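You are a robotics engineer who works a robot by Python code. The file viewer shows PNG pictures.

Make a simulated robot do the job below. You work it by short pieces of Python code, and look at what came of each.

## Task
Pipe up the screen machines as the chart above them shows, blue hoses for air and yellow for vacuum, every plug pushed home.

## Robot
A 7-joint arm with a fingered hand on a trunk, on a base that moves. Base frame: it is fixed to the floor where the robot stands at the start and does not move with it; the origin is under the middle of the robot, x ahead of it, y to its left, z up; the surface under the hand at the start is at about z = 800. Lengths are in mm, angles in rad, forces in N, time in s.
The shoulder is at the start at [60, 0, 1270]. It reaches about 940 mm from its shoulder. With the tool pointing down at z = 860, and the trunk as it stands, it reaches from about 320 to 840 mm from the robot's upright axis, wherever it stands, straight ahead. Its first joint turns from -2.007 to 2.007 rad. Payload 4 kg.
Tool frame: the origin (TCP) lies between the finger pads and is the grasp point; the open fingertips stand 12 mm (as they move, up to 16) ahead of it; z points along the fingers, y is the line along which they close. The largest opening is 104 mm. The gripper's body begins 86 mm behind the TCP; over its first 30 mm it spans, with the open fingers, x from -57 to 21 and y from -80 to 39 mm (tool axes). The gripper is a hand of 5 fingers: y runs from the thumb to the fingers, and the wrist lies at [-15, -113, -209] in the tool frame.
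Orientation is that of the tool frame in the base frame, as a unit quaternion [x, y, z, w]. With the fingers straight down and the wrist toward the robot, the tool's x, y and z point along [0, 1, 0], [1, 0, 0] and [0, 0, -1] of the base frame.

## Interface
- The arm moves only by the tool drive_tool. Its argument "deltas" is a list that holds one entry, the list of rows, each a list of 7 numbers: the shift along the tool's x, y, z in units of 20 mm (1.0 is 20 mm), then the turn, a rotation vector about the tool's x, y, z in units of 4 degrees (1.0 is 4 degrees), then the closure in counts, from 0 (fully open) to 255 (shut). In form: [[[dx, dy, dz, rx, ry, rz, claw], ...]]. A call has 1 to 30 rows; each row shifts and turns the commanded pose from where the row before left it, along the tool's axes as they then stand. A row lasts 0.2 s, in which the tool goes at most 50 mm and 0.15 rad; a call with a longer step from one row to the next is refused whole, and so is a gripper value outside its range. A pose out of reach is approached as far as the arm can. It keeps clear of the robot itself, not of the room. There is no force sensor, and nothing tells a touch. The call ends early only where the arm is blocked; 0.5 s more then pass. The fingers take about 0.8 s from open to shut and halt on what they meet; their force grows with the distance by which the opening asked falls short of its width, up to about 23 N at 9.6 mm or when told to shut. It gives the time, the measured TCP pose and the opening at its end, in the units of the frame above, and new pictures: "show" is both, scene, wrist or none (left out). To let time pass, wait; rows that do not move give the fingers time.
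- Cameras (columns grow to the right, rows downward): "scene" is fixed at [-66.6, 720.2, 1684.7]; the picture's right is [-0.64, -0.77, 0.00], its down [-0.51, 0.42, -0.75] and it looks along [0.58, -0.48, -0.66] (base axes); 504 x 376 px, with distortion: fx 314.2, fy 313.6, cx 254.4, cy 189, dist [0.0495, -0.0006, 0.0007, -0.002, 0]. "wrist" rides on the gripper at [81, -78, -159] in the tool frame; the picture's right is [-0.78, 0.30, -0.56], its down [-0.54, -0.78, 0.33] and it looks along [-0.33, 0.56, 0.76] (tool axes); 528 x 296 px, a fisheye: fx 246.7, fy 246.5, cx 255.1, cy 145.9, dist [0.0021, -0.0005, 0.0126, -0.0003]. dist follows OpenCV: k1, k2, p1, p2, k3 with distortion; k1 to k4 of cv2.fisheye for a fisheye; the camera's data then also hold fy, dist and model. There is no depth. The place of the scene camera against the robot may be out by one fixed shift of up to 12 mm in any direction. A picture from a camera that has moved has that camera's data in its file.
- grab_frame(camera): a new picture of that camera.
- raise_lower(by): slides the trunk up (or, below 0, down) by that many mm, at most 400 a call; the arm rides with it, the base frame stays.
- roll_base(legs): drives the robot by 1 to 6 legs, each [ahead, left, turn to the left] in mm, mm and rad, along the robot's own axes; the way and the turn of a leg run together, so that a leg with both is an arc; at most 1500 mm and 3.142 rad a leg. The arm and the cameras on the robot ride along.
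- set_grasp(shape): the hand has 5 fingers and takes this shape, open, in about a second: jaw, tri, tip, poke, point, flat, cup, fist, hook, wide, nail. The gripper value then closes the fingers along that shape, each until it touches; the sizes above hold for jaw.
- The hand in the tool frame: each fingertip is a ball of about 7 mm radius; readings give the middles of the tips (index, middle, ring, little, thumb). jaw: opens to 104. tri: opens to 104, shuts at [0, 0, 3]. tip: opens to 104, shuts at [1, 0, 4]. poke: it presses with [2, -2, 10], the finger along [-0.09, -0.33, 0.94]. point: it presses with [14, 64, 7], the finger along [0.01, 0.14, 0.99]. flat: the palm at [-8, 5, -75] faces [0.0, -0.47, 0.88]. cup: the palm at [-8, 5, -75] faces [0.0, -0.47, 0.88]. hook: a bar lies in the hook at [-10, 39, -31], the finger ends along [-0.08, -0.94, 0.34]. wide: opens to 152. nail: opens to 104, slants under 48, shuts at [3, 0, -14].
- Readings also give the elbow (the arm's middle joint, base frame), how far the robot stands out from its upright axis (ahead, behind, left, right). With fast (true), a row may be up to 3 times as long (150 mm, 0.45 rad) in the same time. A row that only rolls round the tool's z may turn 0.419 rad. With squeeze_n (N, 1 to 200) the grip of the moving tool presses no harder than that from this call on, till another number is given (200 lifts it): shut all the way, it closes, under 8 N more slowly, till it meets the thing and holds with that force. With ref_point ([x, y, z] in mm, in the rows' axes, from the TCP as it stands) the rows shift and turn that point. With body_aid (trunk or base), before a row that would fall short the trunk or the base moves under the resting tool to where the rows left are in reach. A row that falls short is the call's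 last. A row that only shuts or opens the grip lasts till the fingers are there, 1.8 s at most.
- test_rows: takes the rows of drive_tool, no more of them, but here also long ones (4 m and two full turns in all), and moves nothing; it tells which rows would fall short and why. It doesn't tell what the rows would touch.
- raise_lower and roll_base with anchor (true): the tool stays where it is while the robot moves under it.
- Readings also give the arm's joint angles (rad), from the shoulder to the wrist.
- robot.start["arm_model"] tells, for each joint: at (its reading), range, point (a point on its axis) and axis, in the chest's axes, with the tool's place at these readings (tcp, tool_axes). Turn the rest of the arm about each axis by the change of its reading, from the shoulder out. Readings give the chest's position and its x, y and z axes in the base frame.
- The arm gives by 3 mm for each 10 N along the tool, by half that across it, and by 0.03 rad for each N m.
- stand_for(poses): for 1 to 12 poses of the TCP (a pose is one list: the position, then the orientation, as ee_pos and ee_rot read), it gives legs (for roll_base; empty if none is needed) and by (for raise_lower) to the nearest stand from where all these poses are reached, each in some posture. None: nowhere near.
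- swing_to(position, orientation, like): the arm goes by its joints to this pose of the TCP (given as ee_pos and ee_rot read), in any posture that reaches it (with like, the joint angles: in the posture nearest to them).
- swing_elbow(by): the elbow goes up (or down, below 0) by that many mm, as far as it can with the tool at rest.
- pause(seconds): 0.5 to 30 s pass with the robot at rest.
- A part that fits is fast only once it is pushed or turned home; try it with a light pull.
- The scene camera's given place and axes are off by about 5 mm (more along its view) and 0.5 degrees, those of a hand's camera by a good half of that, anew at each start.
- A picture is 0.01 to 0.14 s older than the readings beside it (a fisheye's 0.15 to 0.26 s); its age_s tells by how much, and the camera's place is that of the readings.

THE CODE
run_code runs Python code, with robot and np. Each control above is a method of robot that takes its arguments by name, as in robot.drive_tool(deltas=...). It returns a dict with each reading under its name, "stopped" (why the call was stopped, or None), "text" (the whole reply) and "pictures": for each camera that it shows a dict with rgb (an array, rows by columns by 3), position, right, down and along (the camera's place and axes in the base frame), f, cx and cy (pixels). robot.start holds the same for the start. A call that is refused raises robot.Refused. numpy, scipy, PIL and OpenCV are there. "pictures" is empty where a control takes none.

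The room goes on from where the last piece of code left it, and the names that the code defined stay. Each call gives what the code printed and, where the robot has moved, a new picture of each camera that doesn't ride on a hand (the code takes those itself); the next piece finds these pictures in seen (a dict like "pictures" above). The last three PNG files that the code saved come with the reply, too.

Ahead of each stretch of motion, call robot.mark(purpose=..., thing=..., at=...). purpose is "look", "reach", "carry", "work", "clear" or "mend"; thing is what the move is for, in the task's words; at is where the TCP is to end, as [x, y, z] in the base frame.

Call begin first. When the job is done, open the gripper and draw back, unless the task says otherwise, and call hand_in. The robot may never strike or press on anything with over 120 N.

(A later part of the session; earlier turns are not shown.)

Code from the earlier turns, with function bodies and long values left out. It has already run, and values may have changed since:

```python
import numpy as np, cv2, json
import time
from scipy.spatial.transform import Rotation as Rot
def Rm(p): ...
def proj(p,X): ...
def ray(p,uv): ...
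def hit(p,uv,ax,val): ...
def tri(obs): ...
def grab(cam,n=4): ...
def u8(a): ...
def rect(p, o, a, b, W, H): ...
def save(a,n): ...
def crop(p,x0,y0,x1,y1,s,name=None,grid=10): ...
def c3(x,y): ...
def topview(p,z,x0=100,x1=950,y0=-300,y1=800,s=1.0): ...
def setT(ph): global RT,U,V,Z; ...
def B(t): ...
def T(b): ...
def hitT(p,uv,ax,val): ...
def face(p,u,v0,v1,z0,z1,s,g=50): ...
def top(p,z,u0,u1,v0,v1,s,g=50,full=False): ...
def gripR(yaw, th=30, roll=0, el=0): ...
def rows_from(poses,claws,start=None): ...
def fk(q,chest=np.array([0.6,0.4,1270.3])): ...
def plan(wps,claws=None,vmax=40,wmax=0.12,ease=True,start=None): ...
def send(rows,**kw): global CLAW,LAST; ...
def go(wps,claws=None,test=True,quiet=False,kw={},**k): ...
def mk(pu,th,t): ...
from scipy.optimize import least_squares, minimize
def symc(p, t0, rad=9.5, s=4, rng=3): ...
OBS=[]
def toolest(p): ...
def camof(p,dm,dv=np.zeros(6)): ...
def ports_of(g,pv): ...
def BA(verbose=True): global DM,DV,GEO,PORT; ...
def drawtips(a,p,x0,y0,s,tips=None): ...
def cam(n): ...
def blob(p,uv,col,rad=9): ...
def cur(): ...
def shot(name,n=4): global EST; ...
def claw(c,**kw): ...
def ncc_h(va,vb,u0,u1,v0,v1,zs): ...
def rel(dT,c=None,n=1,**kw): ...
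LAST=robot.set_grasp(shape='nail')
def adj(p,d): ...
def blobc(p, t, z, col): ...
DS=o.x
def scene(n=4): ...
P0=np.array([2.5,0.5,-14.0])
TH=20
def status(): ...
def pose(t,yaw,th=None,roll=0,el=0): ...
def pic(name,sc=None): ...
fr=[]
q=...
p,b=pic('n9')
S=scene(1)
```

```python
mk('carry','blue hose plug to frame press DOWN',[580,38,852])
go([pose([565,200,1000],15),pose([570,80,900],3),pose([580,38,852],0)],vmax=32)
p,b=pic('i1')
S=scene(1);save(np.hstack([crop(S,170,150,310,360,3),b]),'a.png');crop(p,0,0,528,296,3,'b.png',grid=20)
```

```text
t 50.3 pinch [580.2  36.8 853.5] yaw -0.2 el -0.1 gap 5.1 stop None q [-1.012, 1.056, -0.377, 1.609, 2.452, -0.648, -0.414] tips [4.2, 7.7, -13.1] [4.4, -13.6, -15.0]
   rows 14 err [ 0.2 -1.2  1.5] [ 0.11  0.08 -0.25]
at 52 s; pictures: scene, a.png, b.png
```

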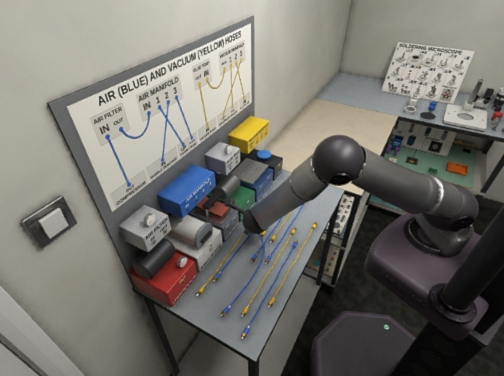

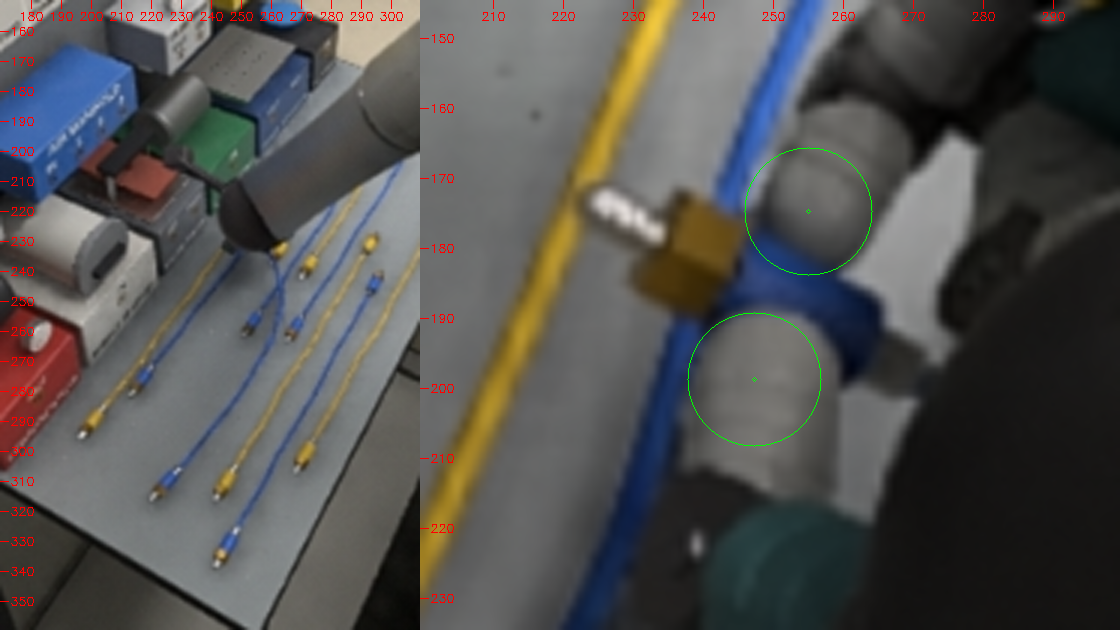

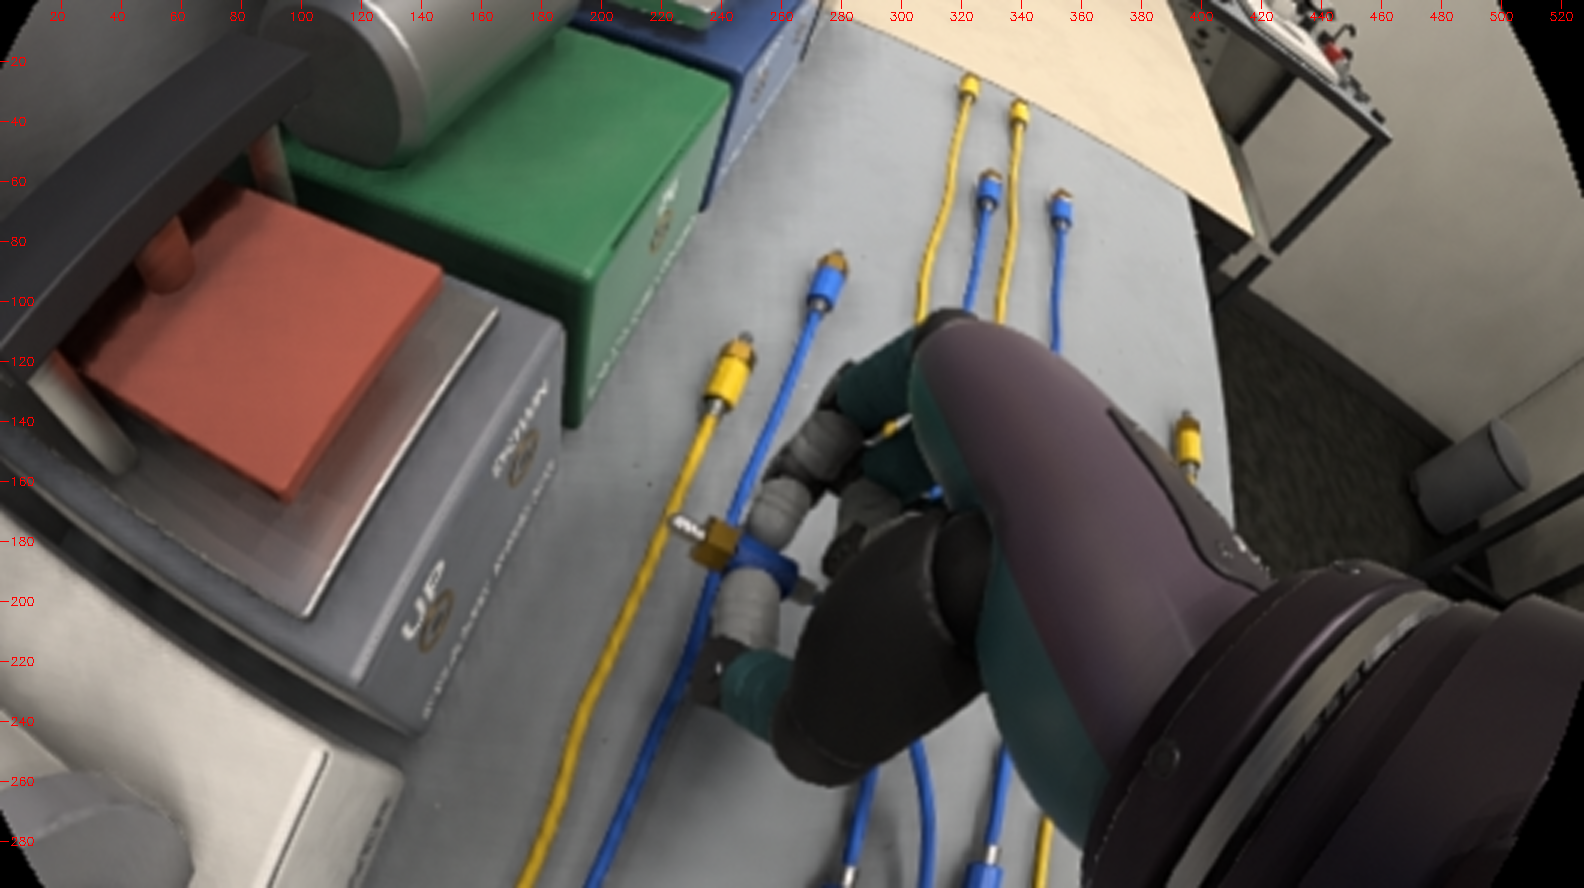

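```python
from scipy.ndimage import gaussian_filter, binary_dilation
SS=3
def rays_grid(p,x0,y0,x1,y1,ss):
    xs=x0+(np.arange((x1-x0)*ss)+.5)/ss-.5;ys=y0+(np.arange((y1-y0)*ss)+.5)/ss-.5
    X,Y=np.meshgrid(xs,ys);u=(X-p['cx'])/p['f'];v=(Y-p['cy'])/p['fy'];d=p['dist'];td=np.hypot(u,v)+1e-12;th=td.copy()
    for i in range(8): th-=(th*(1+d[0]*th**2+d[1]*th**4+d[2]*th**6+d[3]*th**8)-td)/(1+3*d[0]*th**2+5*d[1]*th**4+7*d[2]*th**6+9*d[3]*th**8)
    return np.stack([u/td*np.sin(th),v/td*np.sin(th),np.cos(th)],-1)@Rm(p).T
DIM=dict(rb=6.0,b0=-9.,b1=9.,n1=17.,rh=6.0,rp=2.8,tip=26.,rf=3.8,f0=-16.)
def cast(o,d,D):
    # plug frame: x along the axis. returns t,label,angle
    N=d.shape[:-1];tb=np.full(N,np.inf);lab=np.zeros(N,int)
    a=d[...,1]**2+d[...,2]**2;b=o[1]*d[...,1]+o[2]*d[...,2];dx=np.where(np.abs(d[...,0])<1e-9,1e-9,d[...,0])
    def slab(s0,s1):
        t0=(s0-o[0])/dx;t1=(s1-o[0])/dx;return np.minimum(t0,t1),np.maximum(t0,t1)
    def put(ti,ok,l):
        m=ok&(ti<tb);tb[m]=ti[m];lab[m]=l[m] if isinstance(l,np.ndarray) else l
    def cyl(r,s0,s1,l):
        disc=b*b-a*(o[1]**2+o[2]**2-r*r);q=np.sqrt(np.maximum(disc,0));ta,tb_=(-b-q)/a,(-b+q)/a;sa,sb=slab(s0,s1)
        ti=np.maximum(ta,sa);put(ti,(disc>0)&(ti<np.minimum(tb_,sb)),l)
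    cyl(D['rb'],D['b0'],D['b1'],1);cyl(D['rf'],D['f0'],D['b0'],3);cyl(D['rp'],D['n1'],D['tip']-D['rp'],2)
    oc=o-np.array([D['tip']-D['rp'],0,0]);bb=d@oc;disc=bb*bb-(oc@oc-D['rp']**2);put(-bb-np.sqrt(np.maximum(disc,0)),disc>0,2)
    ti,to=slab(D['b1'],D['n1']);l=np.full(N,10)
    for k in range(3):
        n=np.array([0,np.cos(k*np.pi/3),np.sin(k*np.pi/3)]);dn=d@n;dn=np.where(np.abs(dn)<1e-9,1e-9,dn);on=o@n
        t0=(-D['rh']-on)/dn;t1=(D['rh']-on)/dn;a0=np.minimum(t0,t1);m=a0>ti;l=np.where(m,4+k,l);ti=np.maximum(ti,a0);to=np.minimum(to,np.maximum(t0,t1))
    put(ti,ti<to,l)
    return tb,lab
def plugframe(R0,x):
    # R0: nominal frame (cols: axis, left, up); x: offset(3), yaw, pitch(up +), spin
    return R0@Rot.from_euler('ZYX',[x[3],-x[4],x[5]],degrees=True).as_matrix()
def segdist(o,d,A,Bb):
    out=np.full(d.shape[:-1],1e9)
    for t in np.linspace(0,1,8):
        w=A+(Bb-A)*t-o;out=np.minimum(out,np.sqrt(np.maximum(w@w-(d@w)**2,0)))
    return out
def fitplug(p,c0,R0,x0=None,sig=(3,3,0.3,20,20),fingers=True,D=None,fitdim=(),psf=0.75,spins=(0,20,40),mean=None):
    D=dict(D or DIM);x0=np.zeros(6) if x0 is None else np.array(x0,float);mean=np.zeros(5) if mean is None else np.array(mean,float)
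    R=plugframe(R0,x0);uv=proj(p,c0+R0@x0[:3]+np.outer([-14,28],R[:,0]))
    xa,ya=np.maximum(np.floor(uv.min(0)-15),0).astype(int);xb,yb=np.minimum(np.ceil(uv.max(0)+15),[528,296]).astype(int)
    d=rays_grid(p,xa,ya,xb,yb,SS);d1=rays_grid(p,xa,ya,xb,yb,1);I=p['rgb'][ya:yb,xa:xb].astype(np.float32);H,W=I.shape[:2];o=p['position']
    free=np.ones((H,W),bool)
    if fingers:
        tp,tR=p['tool2'];ti,tt=p['tips'][0],p['tips'][4]
        for A,Bb,r in [(ti,ti+[0,18,-8],8.3),(tt,tt+[-2,-22,0],8.8),(np.array([-10,5,-32.]),np.array([-10,25,-35.]),9)]:
            free&=segdist(o,d1,tp+tR@A,tp+tR@Bb)>r
    def down(a): return cv2.resize(cv2.GaussianBlur(a,(0,0),psf*SS*0.9),(W,H),interpolation=cv2.INTER_AREA)
    def render(x):
        DD=dict(D)
        for k,v in zip(fitdim,x[6:]): DD[k]=D[k]+v
        R=plugframe(R0,x);oo=R.T@(o-c0-R0@x[:3]);dd=d@R;t,lab=cast(oo,dd,DD);t=np.where(lab>0,t,0)
        P=oo+t[...,None]*dd;view=np.array([oo[1],oo[2]]);view/=np.linalg.norm(view)
        q=(P[...,1]*view[1]-P[...,2]*view[0]);bas=[]
        for l,r,n in((1,DD['rb'],4),(2,DD['rp'],4),(3,DD['rf'],3)):
            m=(lab==l).astype(np.float32);w=np.clip(q/r,-1,1).astype(np.float32)
            for k in range(n): bas.append(m*np.cos(k*np.pi*(w+1)/2).astype(np.float32))
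        for l in (4,5,6,10): bas.append((lab==l).astype(np.float32))
        A=np.stack([down(b) for b in bas],-1);al=A[...,0]+A[...,4]+A[...,8]+A[...,11:].sum(-1)
        return A,al,lab
    def setup(x):
        A,al,lab=render(x);out=(~binary_dilation(al>0.08,iterations=1))&free
        wv=out.astype(np.float32);bg=np.zeros_like(I)
        den=gaussian_filter(wv,1.3)+1e-3*gaussian_filter(wv,4)+1e-9
        for k in range(3): bg[...,k]=(gaussian_filter(wv*I[...,k],1.3)+1e-3*gaussian_filter(wv*I[...,k],4))/den
        use=binary_dilation(al>0.08,iterations=1)&free&(A[...,8]<0.5)
        w=np.where(A[...,4]>0.6,0.35,1.0)
        return bg,use,w
    def res(x,bg,use,w,img=False):
        A,al,lab=render(x);Y=(I-(1-al)[...,None]*bg)[use]*w[use][:,None];M=A[use]*w[use][:,None]
        co=np.linalg.solve(M.T@M+0.02*np.eye(M.shape[1]),M.T@Y)
        if img: return A@co+(1-al)[...,None]*bg,lab
        return np.r_[(M@co-Y).ravel()/12,(x[:5]-mean)/np.array(sig),x[6:]/2]
    def solve(x,its):
        for it in range(its):
            bg,use,w=setup(x)
            for j in range(2):
                r=res(x,bg,use,w);st=np.r_[.25,.25,.25,1,1.5,3,np.full(len(fitdim),.25)]
                J=np.stack([(res(x+st*e,bg,use,w)-res(x-st*e,bg,use,w))/(2*st@e) for e in np.eye(len(x))],1)
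                ww=np.ones_like(r);n=len(r)-5-len(fitdim);ww[:n]=1/(1+r[:n]**2)
                Hh=J.T@(J*ww[:,None])+np.diag(np.r_[0,0,0,0,0,1e-3,np.zeros(len(fitdim))]);x=x-1.4*np.linalg.solve(Hh,J.T@(ww*r))
        r=res(x,bg,use,w);return x,np.log1p(r**2).mean(),np.sqrt(np.diag(np.linalg.inv(Hh)))
    x=np.r_[x0,np.zeros(len(fitdim))]
    c=[solve(np.r_[x[:5],s,x[6:]],2) for s in spins];x=min(c,key=lambda t:t[1])[0];x,cost,sd=solve(x,3)
    bg,use,w=setup(x);syn,lab=res(x,bg,use,w,True);syn=np.where(use[...,None],syn,I*0.5)
    s=9;g=lambda a:255*(np.clip(a,0,255)/255)**0.75
    a=u8(cv2.resize(g(I),None,fx=s,fy=s,interpolation=cv2.INTER_CUBIC));b=u8(cv2.resize(g(syn).astype(np.float32),None,fx=s,fy=s,interpolation=cv2.INTER_CUBIC))
    L=cv2.resize(lab.astype(np.uint8),None,fx=s//SS,fy=s//SS,interpolation=cv2.INTER_NEAREST);e=(L!=np.roll(L,1,0))|(L!=np.roll(L,1,1));a2=a.copy();a2[e]=(255,0,0)
    R=plugframe(R0,x);c=c0+R0@x[:3]
    return dict(x=x,cost=cost,sd=sd,img=np.hstack([a2,b]),c=c,a=R[:,0],tip=c+R[:,0]*D['tip'])
def Ryaw(y): return RT@Rot.from_euler('Z',y,degrees=True).as_matrix()
def vs(l):
    W=max(a.shape[1] for a in l);return np.vstack([np.pad(a,((0,0),(0,W-a.shape[1]),(0,0))) for a in l])
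t0=time.time();ims=[]
for vn,t in [('n3',[566.5,355,806]),('n4',[566.5,355,806]),('p1b',[606,301.5,806])]:
    f=fitplug(cam(vn),B(t),Ryaw(90),fitdim=('rb','b0','n1','rh','rp','tip'));ims.append(f['img'])
    print(vn,f['x'].round(2),f['sd'].round(2),round(f['cost'],3),time.time()-t0)
save(vs(ims),'a.png')
```

```text
n3 [ 6.000e-01 -3.500e-01  1.000e-02  1.600e+00  9.600e-01  2.889e+01
  1.000e-02  1.040e+00 -4.500e-01 -1.800e-01 -6.500e-01 -5.400e-01] [0.16 0.15 0.26 0.7  1.32 1.43 0.11 0.18 0.14 0.11 0.15 0.25] 0.212 7.144183874130249
n4 [ 0.38  1.4   0.08 -0.47 -0.92 27.81  0.15  2.38 -0.26 -0.22 -0.76 -2.81] [0.13 0.13 0.25 0.61 1.13 1.12 0.08 0.12 0.11 0.1  0.18 0.2 ] 0.217 15.608997106552124
p1b [-8.200e-01  4.000e-02  1.100e-01 -1.330e+00 -4.410e+00  3.018e+01
 -7.000e-02  1.410e+00  3.700e-01 -1.000e-02 -4.500e-01  1.540e+00] [0.07 0.09 0.19 0.37 0.67 1.09 0.04 0.1  0.1  0.1  0.15 0.3 ] 0.199 22.759326696395874
at 52 s; pictures: a.png
```

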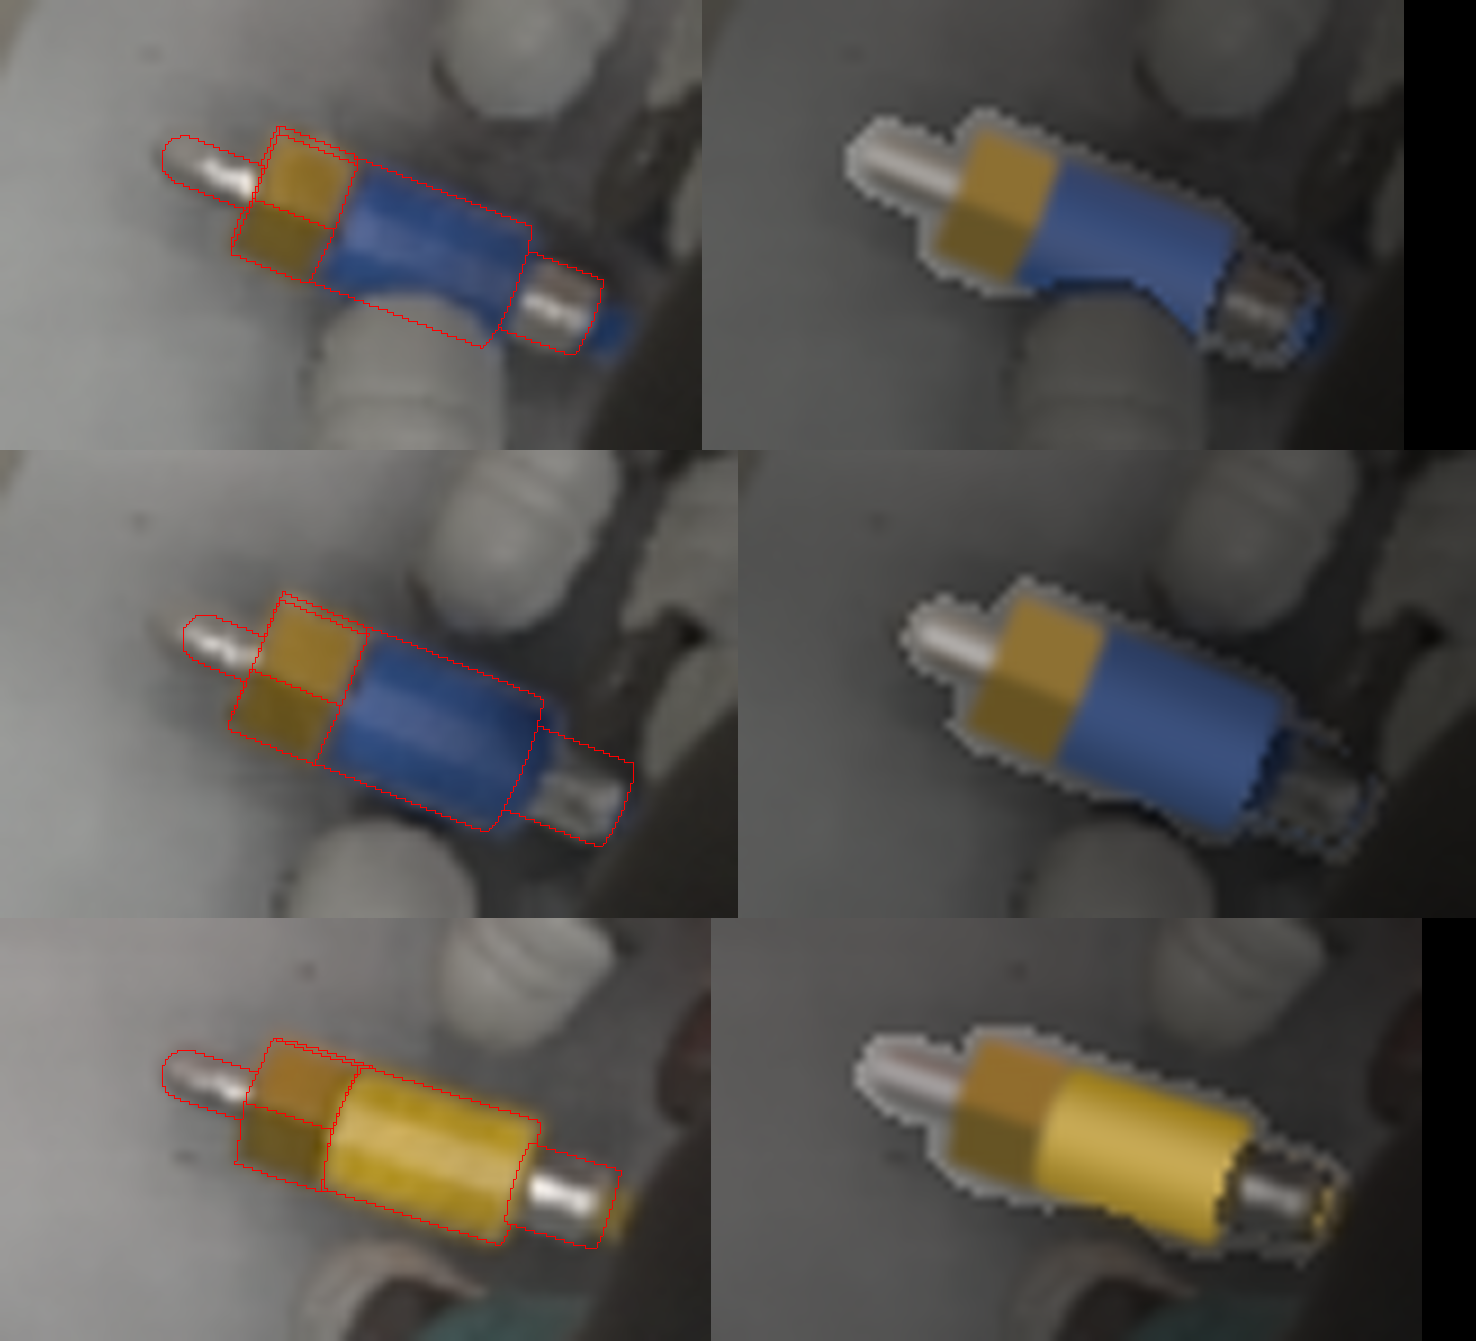

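```python
DIM.update(rb=6.0,b0=-8.4,n1=16.9,rh=5.9,rp=2.5,tip=26.)
def Rnom(th=None):
    t=np.radians(TH if th is None else th);a=np.array([np.cos(t),0,np.sin(t)]);n=np.array([np.sin(t),0,-np.cos(t)]);return np.stack([a,np.cross(n,a),n],1)
c=cam('n5');f=fitplug(c,B([565,355,806]),Ryaw(90));tp,tR=c['tool2'];C5=tR.T@(f['c']-tp);print('centre in tool',C5.round(2),f['x'].round(1),(Rnom().T@(C5-P0)).round(2))
ims=[f['img']];x=np.r_[np.zeros(5),28]
for vn in ['n6','n7','n8','n9','i1']:
    c=cam(vn);tp,tR=c['tool2'];f=fitplug(c,tp+tR@C5,tR@Rnom(),x0=x,spins=(x[5],x[5]+20,x[5]-20));x=f['x'];ims.append(f['img'])
    print(vn,f['x'].round(1),f['sd'].round(1),round(f['cost'],3))
save(cv2.resize(vs(ims[:3]),None,fx=.8,fy=.8),'a.png');save(cv2.resize(vs(ims[3:]),None,fx=.8,fy=.8),'b.png')
def addports(vn,keys,rng=3,show=True):
    c=cam(vn);ims=[]
    OBS[:]=[o for o in OBS if not(o[0]==vn and o[1] in keys)]
    for k in keys:
        t0=T(PORT[k]);t,q=symc(c,t0,rng=rng,rad=8.5);uv=proj(c,B(t));print(vn,k,(t-t0).round(1),round(q,2),(uv-proj(c,PORT[k])).round(1))
        a=face(c,t[0],t[1]-15,t[1]+15,t[2]-15,t[2]+15,6,g=0);cv2.circle(a,(90,90),48,(255,0,0),1);cv2.circle(a,(90,90),2,(255,0,0),1);ims.append(a[:178,:178])
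        OBS.append((vn,k,uv,0.3))
    return np.hstack(ims)
ims=[addports('i1',['UP','DOWN','PUMP'],rng=6),addports('n9',['FIN','FOUT','MIN','M1','M2','M3']),addports('n8',['FIN','FOUT','MIN','M1','M2','M3']),addports('c1',['COMP','MIN','M1','M2','M3']),np.hstack([addports('n2',['COMP']),addports('p1',['COMP'])])]
save(vs(ims),'c.png')
```

```text
centre in tool [  0.37  -1.48 -12.72] [-0.2  0.8  0.2 -1.5 -0.7 16.3] [-1.56  1.98 -1.93]
n6 [ 0.3  1.3 -0.1  2.9  3.6 28.9] [0.1 0.1 0.2 0.3 0.6 0.9] 0.283
n7 [ 0.3  1.  -0.5  4.2  4.  28.2] [0.  0.1 0.2 0.2 0.4 0.7] 0.353
n8 [ 0.8  1.4  0.   3.5  8.6 32.4] [0.  0.1 0.1 0.2 0.3 0.7] 0.389
n9 [ 1.4  1.8 -0.8  0.1 10.4 32.4] [0.  0.1 0.2 0.2 0.4 0.9] 0.402
i1 [ 1.1  1.8 -0.7 -2.3 10.2 36.1] [0.  0.1 0.2 0.3 0.4 0.8] 0.465
i1 UP [ 0.  -0.5 -1.5] 0.63 [ 0.6 -0. ]
i1 DOWN [ 0.  -2.9 -4.1] 0.43 [ 1.8 -0.5]
i1 PUMP [0.  5.  0.5] 0.48 [-1.9  2.7]
n9 FIN [0.  0.5 1.5] 0.92 [-0.4 -0.6]
n9 FOUT [0.  0.9 1.6] 0.94 [-0.5 -0.6]
n9 MIN [0.  2.  1.7] 0.84 [-0.7 -0.4]
n9 M1 [0.  2.8 1.9] 0.87 [-0.9 -0.4]
n9 M2 [0.  3.  2.5] 0.64 [-0.6 -0.7]
n9 M3 [0.  3.2 2.1] 0.73 [-0.6 -0.5]
n8 FIN [0.  0.2 1.4] 0.88 [-0.2 -0.5]
n8 FOUT [0.  0.3 1.8] 0.93 [-0.2 -0.6]
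n8 MIN [0.  0.5 1.7] 0.83 [-0.  -0.6]
n8 M1 [0.  1.2 2.7] 0.76 [-0.2 -0.9]
n8 M2 [0.  0.8 2.1] 0.96 [ 0.  -0.7]
n8 M3 [0. 1. 2.] 0.9 [-0.  -0.6]
c1 COMP [ 0.  -0.9 -2.9] 0.92 [0.9 1.7]
c1 MIN [ 0.  -1.2 -0.5] 0.88 [1.1 1.1]
c1 M1 [ 0.  -1.3 -0.4] 0.79 [1. 1.]
c1 M2 [ 0.  -1.4 -0.2] 0.82 [1.  0.8]
c1 M3 [ 0.  -1.7 -0.1] 0.73 [1.1 0.8]
n2 COMP [ 0.  -1.3 -0.6] 0.94 [1.1 0.9]
p1 COMP [ 0.  -1.7 -2.9] 0.92 [1.8 2.7]
at 52 s; pictures: a.png, b.png, c.png
```

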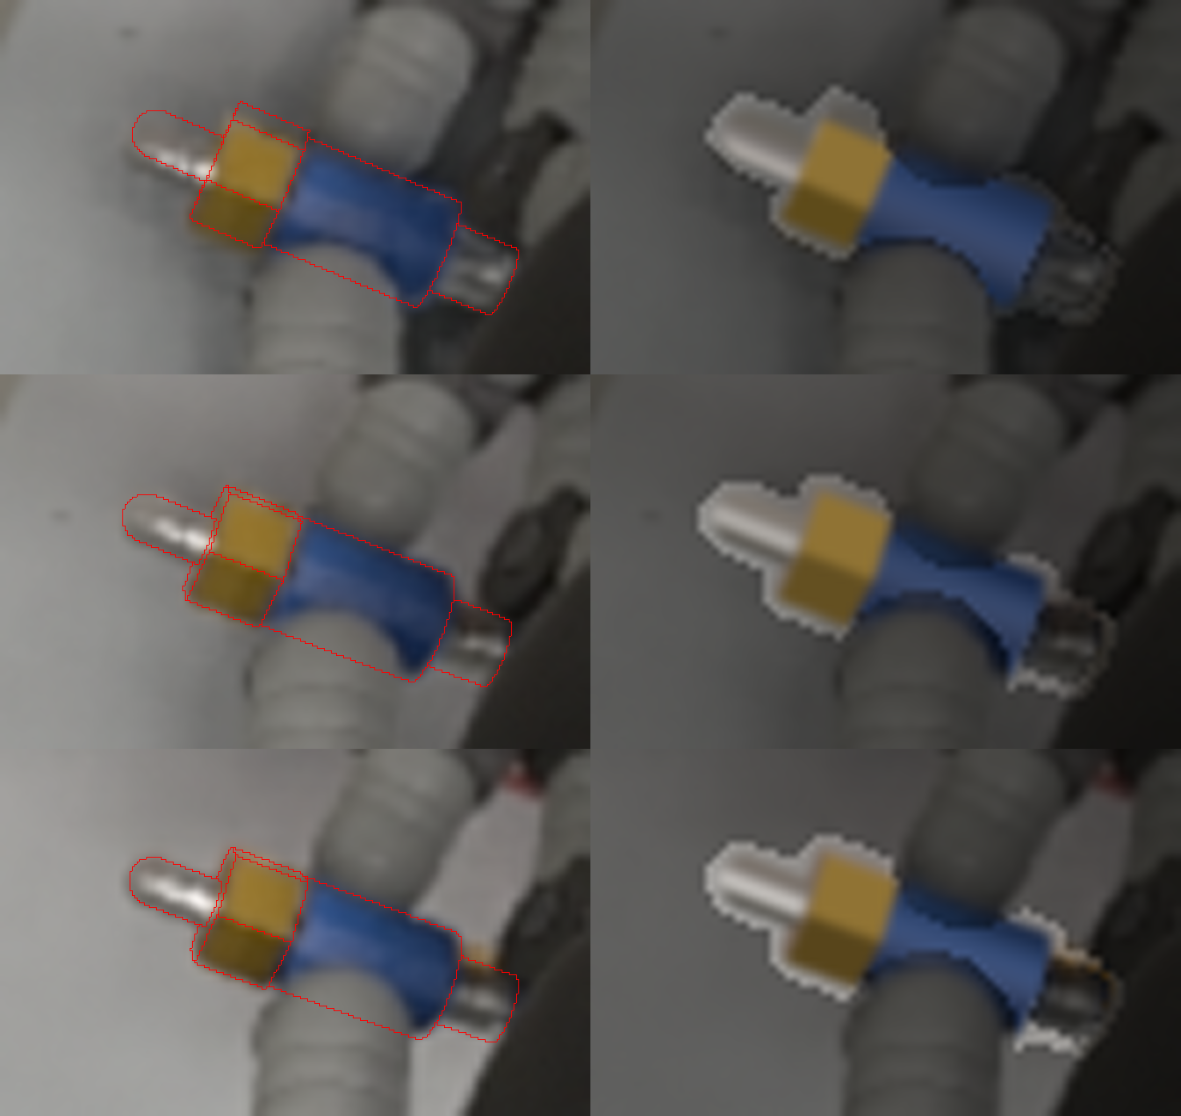

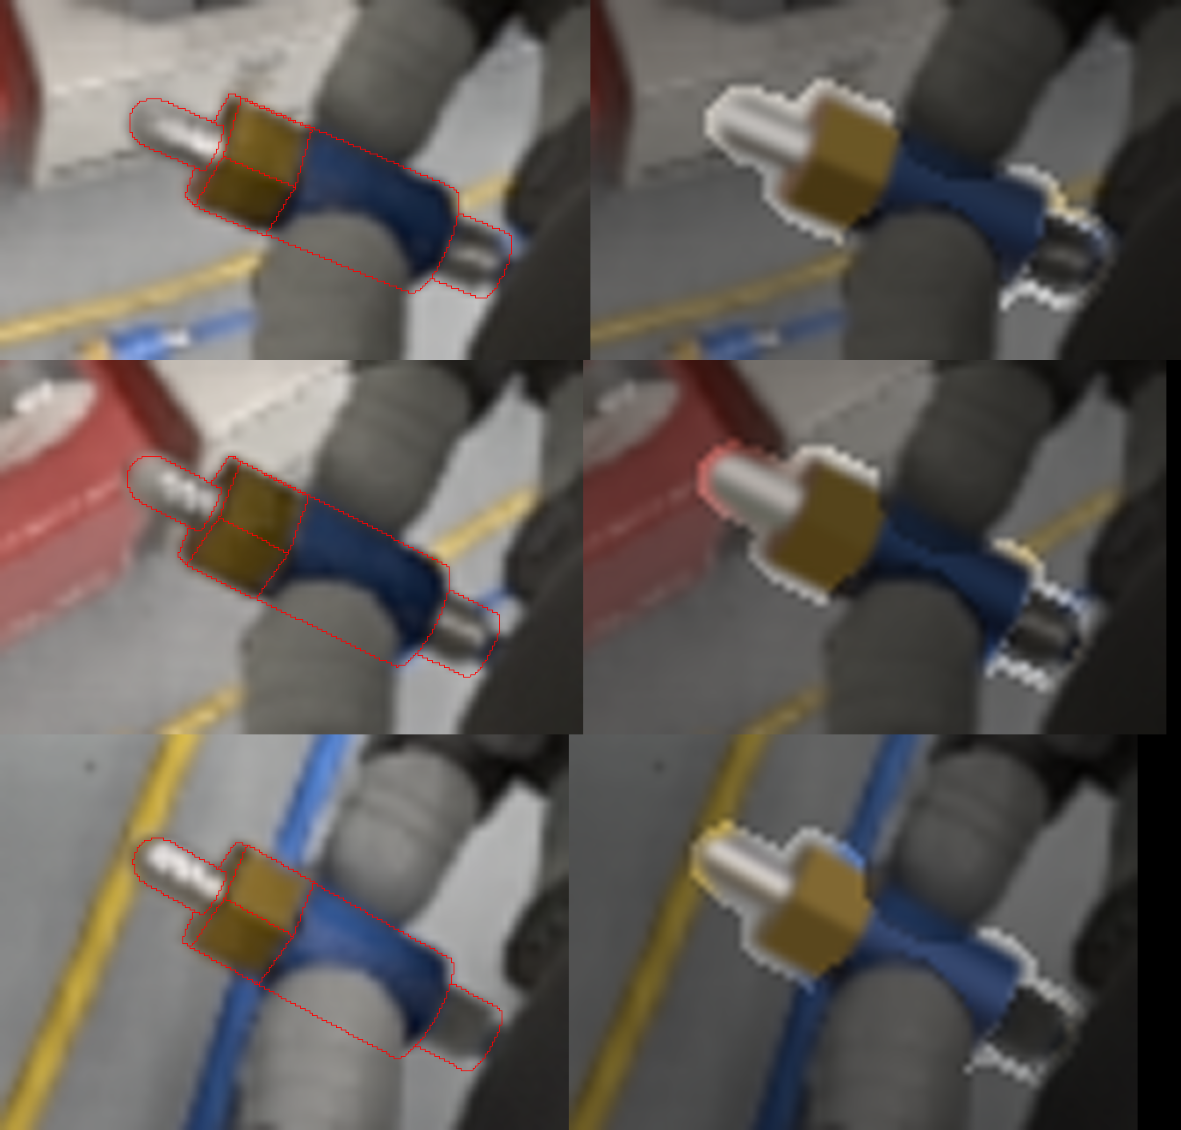

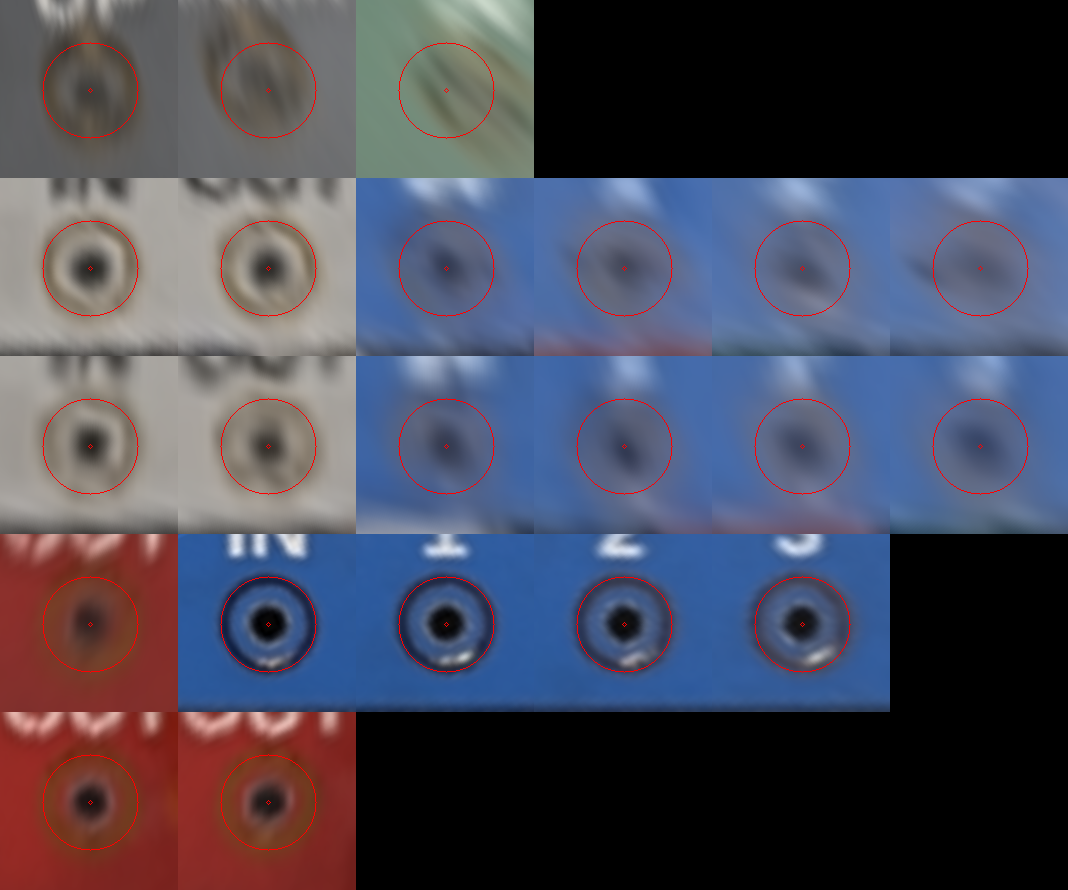

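```python
def ringfit(c,t0,rng=2.5):
    X=B(t0);ang=np.linspace(0,2*np.pi,24);uv=proj(c,X+np.outer(np.cos(ang),V)*10+np.outer(np.sin(ang),Z)*10)
    xa,ya=np.floor(uv.min(0)-rng-2).astype(int);xb,yb=np.ceil(uv.max(0)+rng+3).astype(int)
    xa=max(xa,0);ya=max(ya,0);xb=min(xb,528);yb=min(yb,296)
    I=c['rgb'][ya:yb,xa:xb].astype(np.float32);H,W=I.shape[:2];ss=5
    d=T(rays_grid(c,xa,ya,xb,yb,ss));o=T(c['position']);P=o+((t0[0]-o[0])/d[...,0])[...,None]*d-t0;r=np.hypot(P[...,1],P[...,2])
    def bl(a): return cv2.GaussianBlur(a.astype(np.float32),(0,0),0.72*ss)
    M=np.stack([bl((r>6.4)&(r<8.1)),bl(r<2.9),bl((r>2.9)&(r<4.0)),bl((r<9.5)&(P[...,2]<8))],-1)
    from scipy.ndimage import map_coordinates
    jj,ii=np.mgrid[:H,:W]
    def samp(s): return np.stack([map_coordinates(M[...,k],[(jj-s[1]+.5)*ss-.5,(ii-s[0]+.5)*ss-.5],order=1) for k in range(4)],-1)
    def f(s):
        m=samp(s);w=np.clip((m[...,3]-0.25)*2,0,1).ravel();A=np.c_[np.ones(H*W),m[...,:3].reshape(-1,3)]*w[:,None];Y=I.reshape(-1,3)*w[:,None]
        co=np.linalg.solve(A.T@A+np.diag([0,.003,.003,.02]),A.T@Y);r1=((A@co-Y)**2).sum();c0=(w@Y)/(w@w);r0=((np.outer(w,c0)-Y)**2).sum()
        pen=0.5 if co[2].sum()>0 else 0
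        return r1/r0+pen
    g=np.arange(-rng,rng+.01,0.5);best=min((f((i,j)),i,j) for i in g for j in g);x0=np.array(best[1:])
    o=minimize(f,x0,method='Nelder-Mead',options=dict(xatol=.02,fatol=1e-4,initial_simplex=[x0,x0+[.3,0],x0+[0,.3]]))
    return proj(c,X)+o.x,o.fun
def addports(vn,keys,rng=2.5,init=None):
    c=cam(vn);ims=[];out=[]
    for k in keys:
        t0=T(PORT[k])
        if init and k in init: t0=hitT(c,init[k],0,t0[0])
        uv,q=ringfit(c,t0,rng);t=hitT(c,uv,0,t0[0]);out.append(f"{k} {q:.2f} {(uv-proj(c,PORT[k])).round(1)}")
        x,y=int(uv[0]),int(uv[1]);im=np.pad(c['rgb'],((20,20),(20,20),(0,0)));a=u8(cv2.resize(im[y+5:y+36,x+5:x+36].astype(np.float32),None,fx=5,fy=5,interpolation=cv2.INTER_CUBIC)).copy()
        ang=np.linspace(0,2*np.pi,16,endpoint=False)
        for w in list(proj(c,B(t)+np.outer(np.cos(ang),V)*7.3+np.outer(np.sin(ang),Z)*7.3))+[uv]: cv2.circle(a,tuple(int(i) for i in (w-[x-15,y-15]+.5)*5),1,(255,0,0),-1)
        ims.append(a)
        OBS[:]=[o for o in OBS if not(o[0]==vn and o[1]==k)]
        if q<0.55: OBS.append((vn,k,uv,0.18+0.6*q))
    print(vn,'; '.join(out))
    return np.hstack(ims)
ims=[]
old={}
for o in OBS: old.setdefault(o[0],{})[o[1]]=o[2]
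old['i1']['DOWN']=np.array(c3(522,461));old['i1']['PUMP']=np.array(c3(659,237))
for vn,d in old.items():
    if vn=='w1': continue
    a=addports(vn,list(d),rng=1.0,init=d)
    if vn in('i1','l1','l2'): ims.append(a[:,-155*6:])
save(vs(ims),'a.png')
BA()
```

```text
l1 MIN 0.10 [-0.1  0. ]; M1 0.20 [0.  0.1]; M2 0.18 [-0.1 -0.1]; M3 0.10 [0.  0.1]; TOUT 0.09 [ 0. -0.]; TIN 0.10 [ 0. -0.]; MAIN 0.06 [0. 0.]; V1 0.12 [ 0. -0.]; V2 0.08 [ 0. -0.]; V3 0.06 [ 0. -0.]; DOWN 0.14 [-0.2  0.3]; PUMP 0.27 [0.1 0.1]; LEFT 0.17 [0.  0.2]; RIGHT 0.32 [-0.1  0.1]; SUC 0.44 [ 0.1 -0. ]
l2 FIN 0.21 [-0. -0.]; FOUT 0.19 [-0. -0.]; MIN 0.21 [ 0. -0.]; M1 0.20 [-0.   0.1]; M2 0.13 [-0.  0.]; M3 0.46 [-0.1  0.1]; TOUT 0.07 [ 0. -0.]; TIN 0.08 [-0.  0.]; MAIN 0.07 [-0.1 -0. ]; V1 0.09 [-0.  0.]; V2 0.07 [ 0. -0.]; V3 0.10 [-0.  0.]; BUB 0.18 [0.  0.4]; UP 0.08 [-0.1 -0.1]; DOWN 0.16 [0.1 0. ]; PUMP 0.34 [-0.1 -0.2]
l3 FIN 0.14 [ 0. -0.]; FOUT 0.10 [ 0. -0.]; MIN 0.43 [-0.1  0.2]; M1 0.34 [-0.1  0. ]; M2 0.19 [-0.  0.]; M3 0.30 [-0.  0.]; TOUT 0.07 [-0. -0.]; TIN 0.09 [-0. -0.]; MAIN 0.13 [ 0. -0.]; V1 0.18 [ 0.1 -0. ]; COMP 0.13 [-0.  0.]; BUB 0.12 [-0.1 -0.1]
l4 FIN 0.08 [0.  0.1]; FOUT 0.07 [-0.  0.]; MIN 0.11 [ 0. -0.]; M1 0.24 [ 0. -0.]; M2 0.28 [ 0. -0.]; M3 0.30 [-0. -0.]; COMP 0.09 [-0.   0.1]
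i1 UP 0.44 [ 0.7 -0. ]; DOWN 0.66 [0.4 0.2]; PUMP 0.38 [-2.   2.6]
n9 FIN 0.07 [-0.4 -0.6]; FOUT 0.06 [-0.5 -0.6]; MIN 0.17 [-0.7 -0.5]; M1 0.18 [-0.8 -0.5]; M2 0.26 [-0.7 -0.6]; M3 0.25 [-0.5 -0.5]
n8 FIN 0.13 [-0.2 -0.5]; FOUT 0.12 [-0.2 -0.7]; MIN 0.14 [-0.  -0.6]; M1 0.23 [-0.2 -0.8]; M2 0.11 [-0.  -0.7]; M3 0.10 [-0.1 -0.6]
c1 COMP 0.13 [0.9 1.6]; MIN 0.14 [1.1 1.1]; M1 0.25 [1. 1.]; M2 0.20 [1.  0.8]; M3 0.32 [1.  0.7]
n2 COMP 0.08 [1.1 0.9]
p1 COMP 0.10 [1.8 2.7]
rms 0.61 dm [-3.29  0.4  -3.43] [ 0.15 -0.04  0.05] sd [0.59 0.54 1.  ] [0.08 0.05 0.08]
phi 20.92 [ 646.6  847.5  706.6 1012.5] [0.52 1.18 0.47 1.09] {'COMP': 329.9, 'BUB': 188.6, 'UP': 84.3, 'DOWN': 36.9, 'PUMP': -56.4, 'LEFT': -165.0, 'RIGHT': -233.0, 'SUC': -329.4, 'FIN': 341.9, 'FOUT': 298.0, 'MIN': 196.2, 'M1': 152.3, 'M2': 114.4, 'M3': 76.4, 'TOUT': -41.5, 'TIN': -85.5, 'MAIN': -193.5, 'V1': -237.5, 'V2': -275.5, 'V3': -313.5}
l2 [-0.5 -1.5 -0.3] [-0.08  0.04  0.01]
l3 [-0.6 -2.3 -0.4] [ 0.    0.03 -0.01]
l4 [ 0.1 -0.3 -0.3] [-0.04  0.02  0.02]
n2 [-0.3  0.5 -0.2] [0.   0.   0.01]
n8 [-0.2 -0.2 -0.4] [ 0.    0.04 -0.  ]
n9 [-0.5 -0.1  0. ] [-0.02  0.01 -0.01]
p1 [0.6 1.1 0.6] [ 0.   -0.01  0.  ]
w1 [0.1 0.2 0.6] [ 0.05 -0.05  0.02]
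at 52 s; pictures: a.png
```

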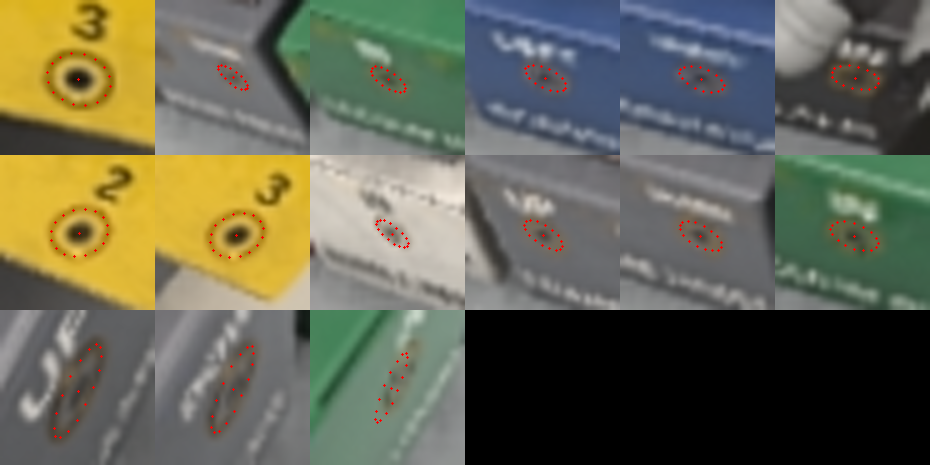

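```python
OBS[:]=[o for o in OBS if not(o[0]=='i1' and o[1]=='PUMP')];BA(False);setT(GEO[0]);print(GEO,DM)
def cenuv(vn,t,yaw,sp=(10,30,50)):
    c=cam(vn);f=fitplug(c,B(t),Ryaw(yaw),sig=(3,3,.1,4,.5),spins=sp);return (c,proj(c,f['c'])),f
for nm,t,yaw,vv in [('B569L',[566.5,356,806],90,['l2','l3','l4','c1']),('Y610L',[605,303,806],90,['l2','l3','l4']),('Y546L',[543,7,806],90,['l1','l2','l3']),('B522R',[520,-229,806],-90,['l1','l2']),('Y610R',[606,-43,806],-90,['l1','l2','i1'])]:
    ob=[cenuv(v,t,yaw,(30,))[0] for v in vv];X,e=tri(ob);print(nm,T(X).round(1),e)
```

```text
[3.65212458e-01 6.45917108e+02 8.48580167e+02 7.06446019e+02
 1.01272216e+03] [-3.17770182e+00  3.89151985e-01 -3.50182566e+00  3.01054509e-03
 -6.85293305e-04  9.17913080e-04]
B569L [566.4 355.5 806.3] [array([0. , 0.2]), array([-0.2, -0.2]), array([0.2, 0.1]), array([-0.1, -0.2])]
Y610L [605.3 302.7 806.2] [array([ 0.1, -0.2]), array([ 0. , -0.1]), array([-0.1,  0.4])]
Y546L [543.5   6.7 804.6] [array([-0.1,  0.2]), array([-0. ,  0.1]), array([ 0.1, -0.3])]
B522R [ 520.7 -229.8  804.4] [array([ 0., -0.]), array([-0.,  0.])]
Y610R [607.2 -41.8 804.2] [array([-0. , -0.1]), array([0.1, 0.1]), array([0. , 0.1])]
at 52 s; pictures: none, as the robot has not moved
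```

```python
ZP=805.6
c=cam('n5');f=fitplug(c,B([565,355,ZP]),Ryaw(90),spins=(28,),sig=(3,3,.05,20,2));tp,tR=c['tool2'];CH=tR.T@(f['c']-tp);print('centre in tool',CH.round(2),f['x'].round(1),f['cost'])
def held(vn,x0=None,spins=None,sigz=0.3):
    c=cam(vn);tp,tR=c['tool2']
    x0=np.r_[0,0,0,0,5,30] if x0 is None else x0
    f=fitplug(c,tp+tR@CH,tR@Rnom(),x0=x0,spins=spins or (x0[5],x0[5]+20,x0[5]-20),sig=(3,3,sigz,20,20))
    f['tipt']=tR.T@(f['tip']-tp);f['at']=tR.T@f['a'];f['ct']=tR.T@(f['c']-tp)
    a=T(f['a']);print(vn,'x',f['x'].round(1),'cost %.2f'%f['cost'],'tip',T(f['tip']).round(1),'centre',T(f['c']).round(1),'yaw %.1f el %.1f'%(np.degrees(np.arctan2(a[1],a[0])),np.degrees(np.arcsin(a[2]))))
    return f
def aim(f,key,du,tilt=0,roll=0,dv=0,dz=0,yawfix=1.0):
    # tool pose that puts the pin's tip du past the port's mouth
    an=Rnom().T@f['at'];yw=np.degrees(np.arctan2(an[1],an[0]));el=np.degrees(np.arcsin(an[2]))
    R=Rot.from_rotvec(U*np.radians(roll)).as_matrix()@RT@Rot.from_euler('Y',-tilt,degrees=True).as_matrix()@Rot.from_euler('ZY',[yw*yawfix,-el],degrees=True).as_matrix().T@Rnom().T
    return PORT[key]+B([du,dv,dz])-R@f['tipt'],R
F=held('i1',np.r_[1,0.5,0,-2,10,36]);print(T(PORT['DOWN']))
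p=shot('i1x');EST=(LAST,cam('i1')['tool2'])
mk('carry','blue hose plug to frame press DOWN',T(aim(F,'DOWN',-6,4)[0]))
go([aim(F,'DOWN',-6,4)],vmax=14,wmax=0.05)
p=shot('i2');F2=held('i2',F['x']);save(F2['img'],'a.png');crop(p,0,0,528,296,3,'b.png',grid=20)
```

```text
centre in tool [ -0.05  -1.1  -12.23] [-0.1  0.7  0.  -2.  -0.5 16.3] 0.2899159141517321
i1 x [ 1.1  1.6 -0.  -2.1  8.  35.4] cost 0.54 tip [605.3  39.3 854.7] centre [579.6  40.3 851.1] yaw -2.3 el 7.9
[645.91710768  36.57957306 848.58016746]
t 57.5 pinch [613.2  33.2 847.5] yaw 2.2 el -3.9 gap 5.1 stop None q [-0.915, 1.101, -0.321, 1.464, 2.482, -0.714, -0.585] tips [4.2, 7.7, -13.1] [2.6, -12.7, -15.1]
   rows 4 err [-1.8 -0.3 -1.7] [-0.4  -0.11  0.09]
i2 x [ 0.8  1.8 -0.3  1.7 11.2 34.4] cost 0.49 tip [637.6  38.  848.5] centre [611.9  36.2 845.2] yaw 4.0 el 7.4
at 59 s; pictures: scene, a.png, b.png
```

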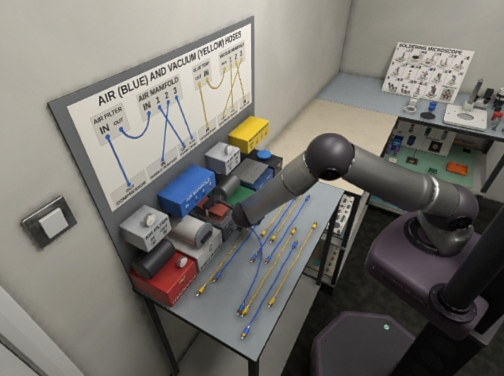

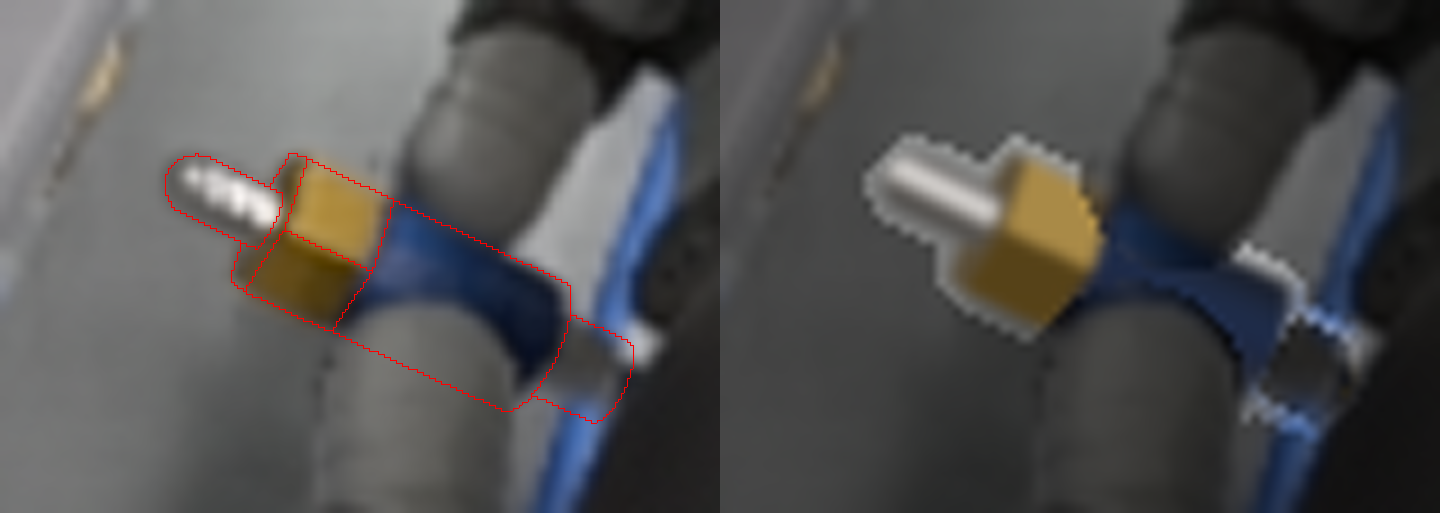

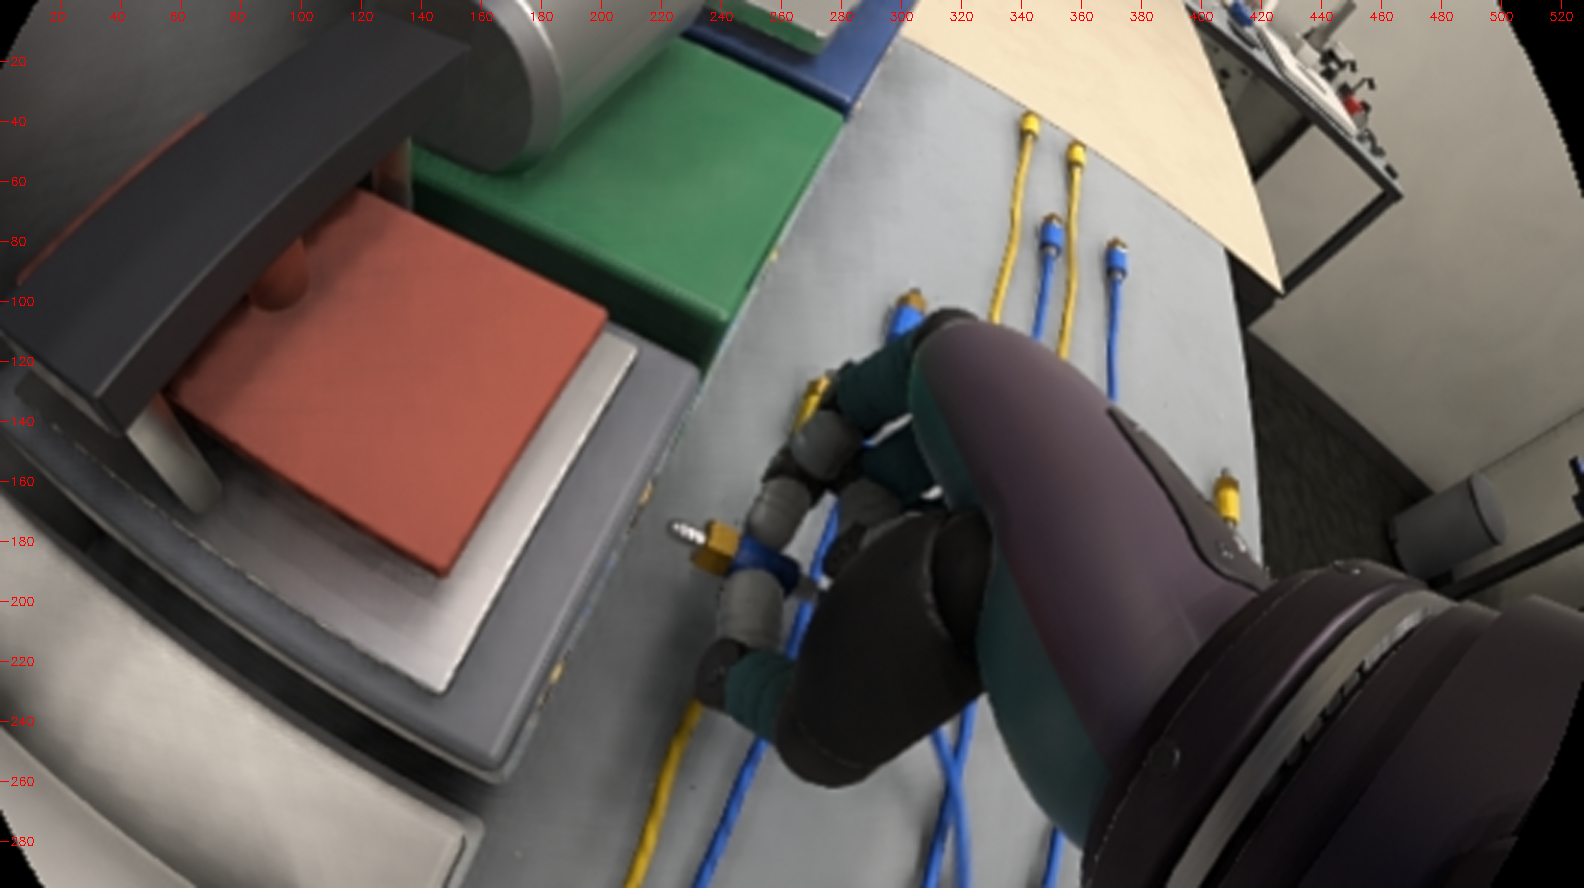

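```python
def overlay(vn,key,f=None,s=12,box=(195,150,280,210)):
    c=cam(vn);x0,y0,x1,y1=box;a=crop(c,x0,y0,x1,y1,s);a=u8(255*(a/255.)**0.75).copy();ang=np.linspace(0,2*np.pi,24,endpoint=False)
    def dot(X,col,r=2): cv2.circle(a,tuple(int(i) for i in (proj(c,X)-[x0,y0]+.5)*s),r,col,-1)
    for t in ang: dot(PORT[key]+7.6*(np.cos(t)*V+np.sin(t)*Z),(255,0,0),1)
    for k in range(0,30,3): dot(PORT[key]-k*U,(255,0,0))
    if f is not None:
        for k in (0,9,26): dot(f['tip']-k*f['a'],(0,255,0),3)
    return a
save(overlay('i2','DOWN',F2),'a.png')
```

```text
at 59 s; pictures: a.png
```

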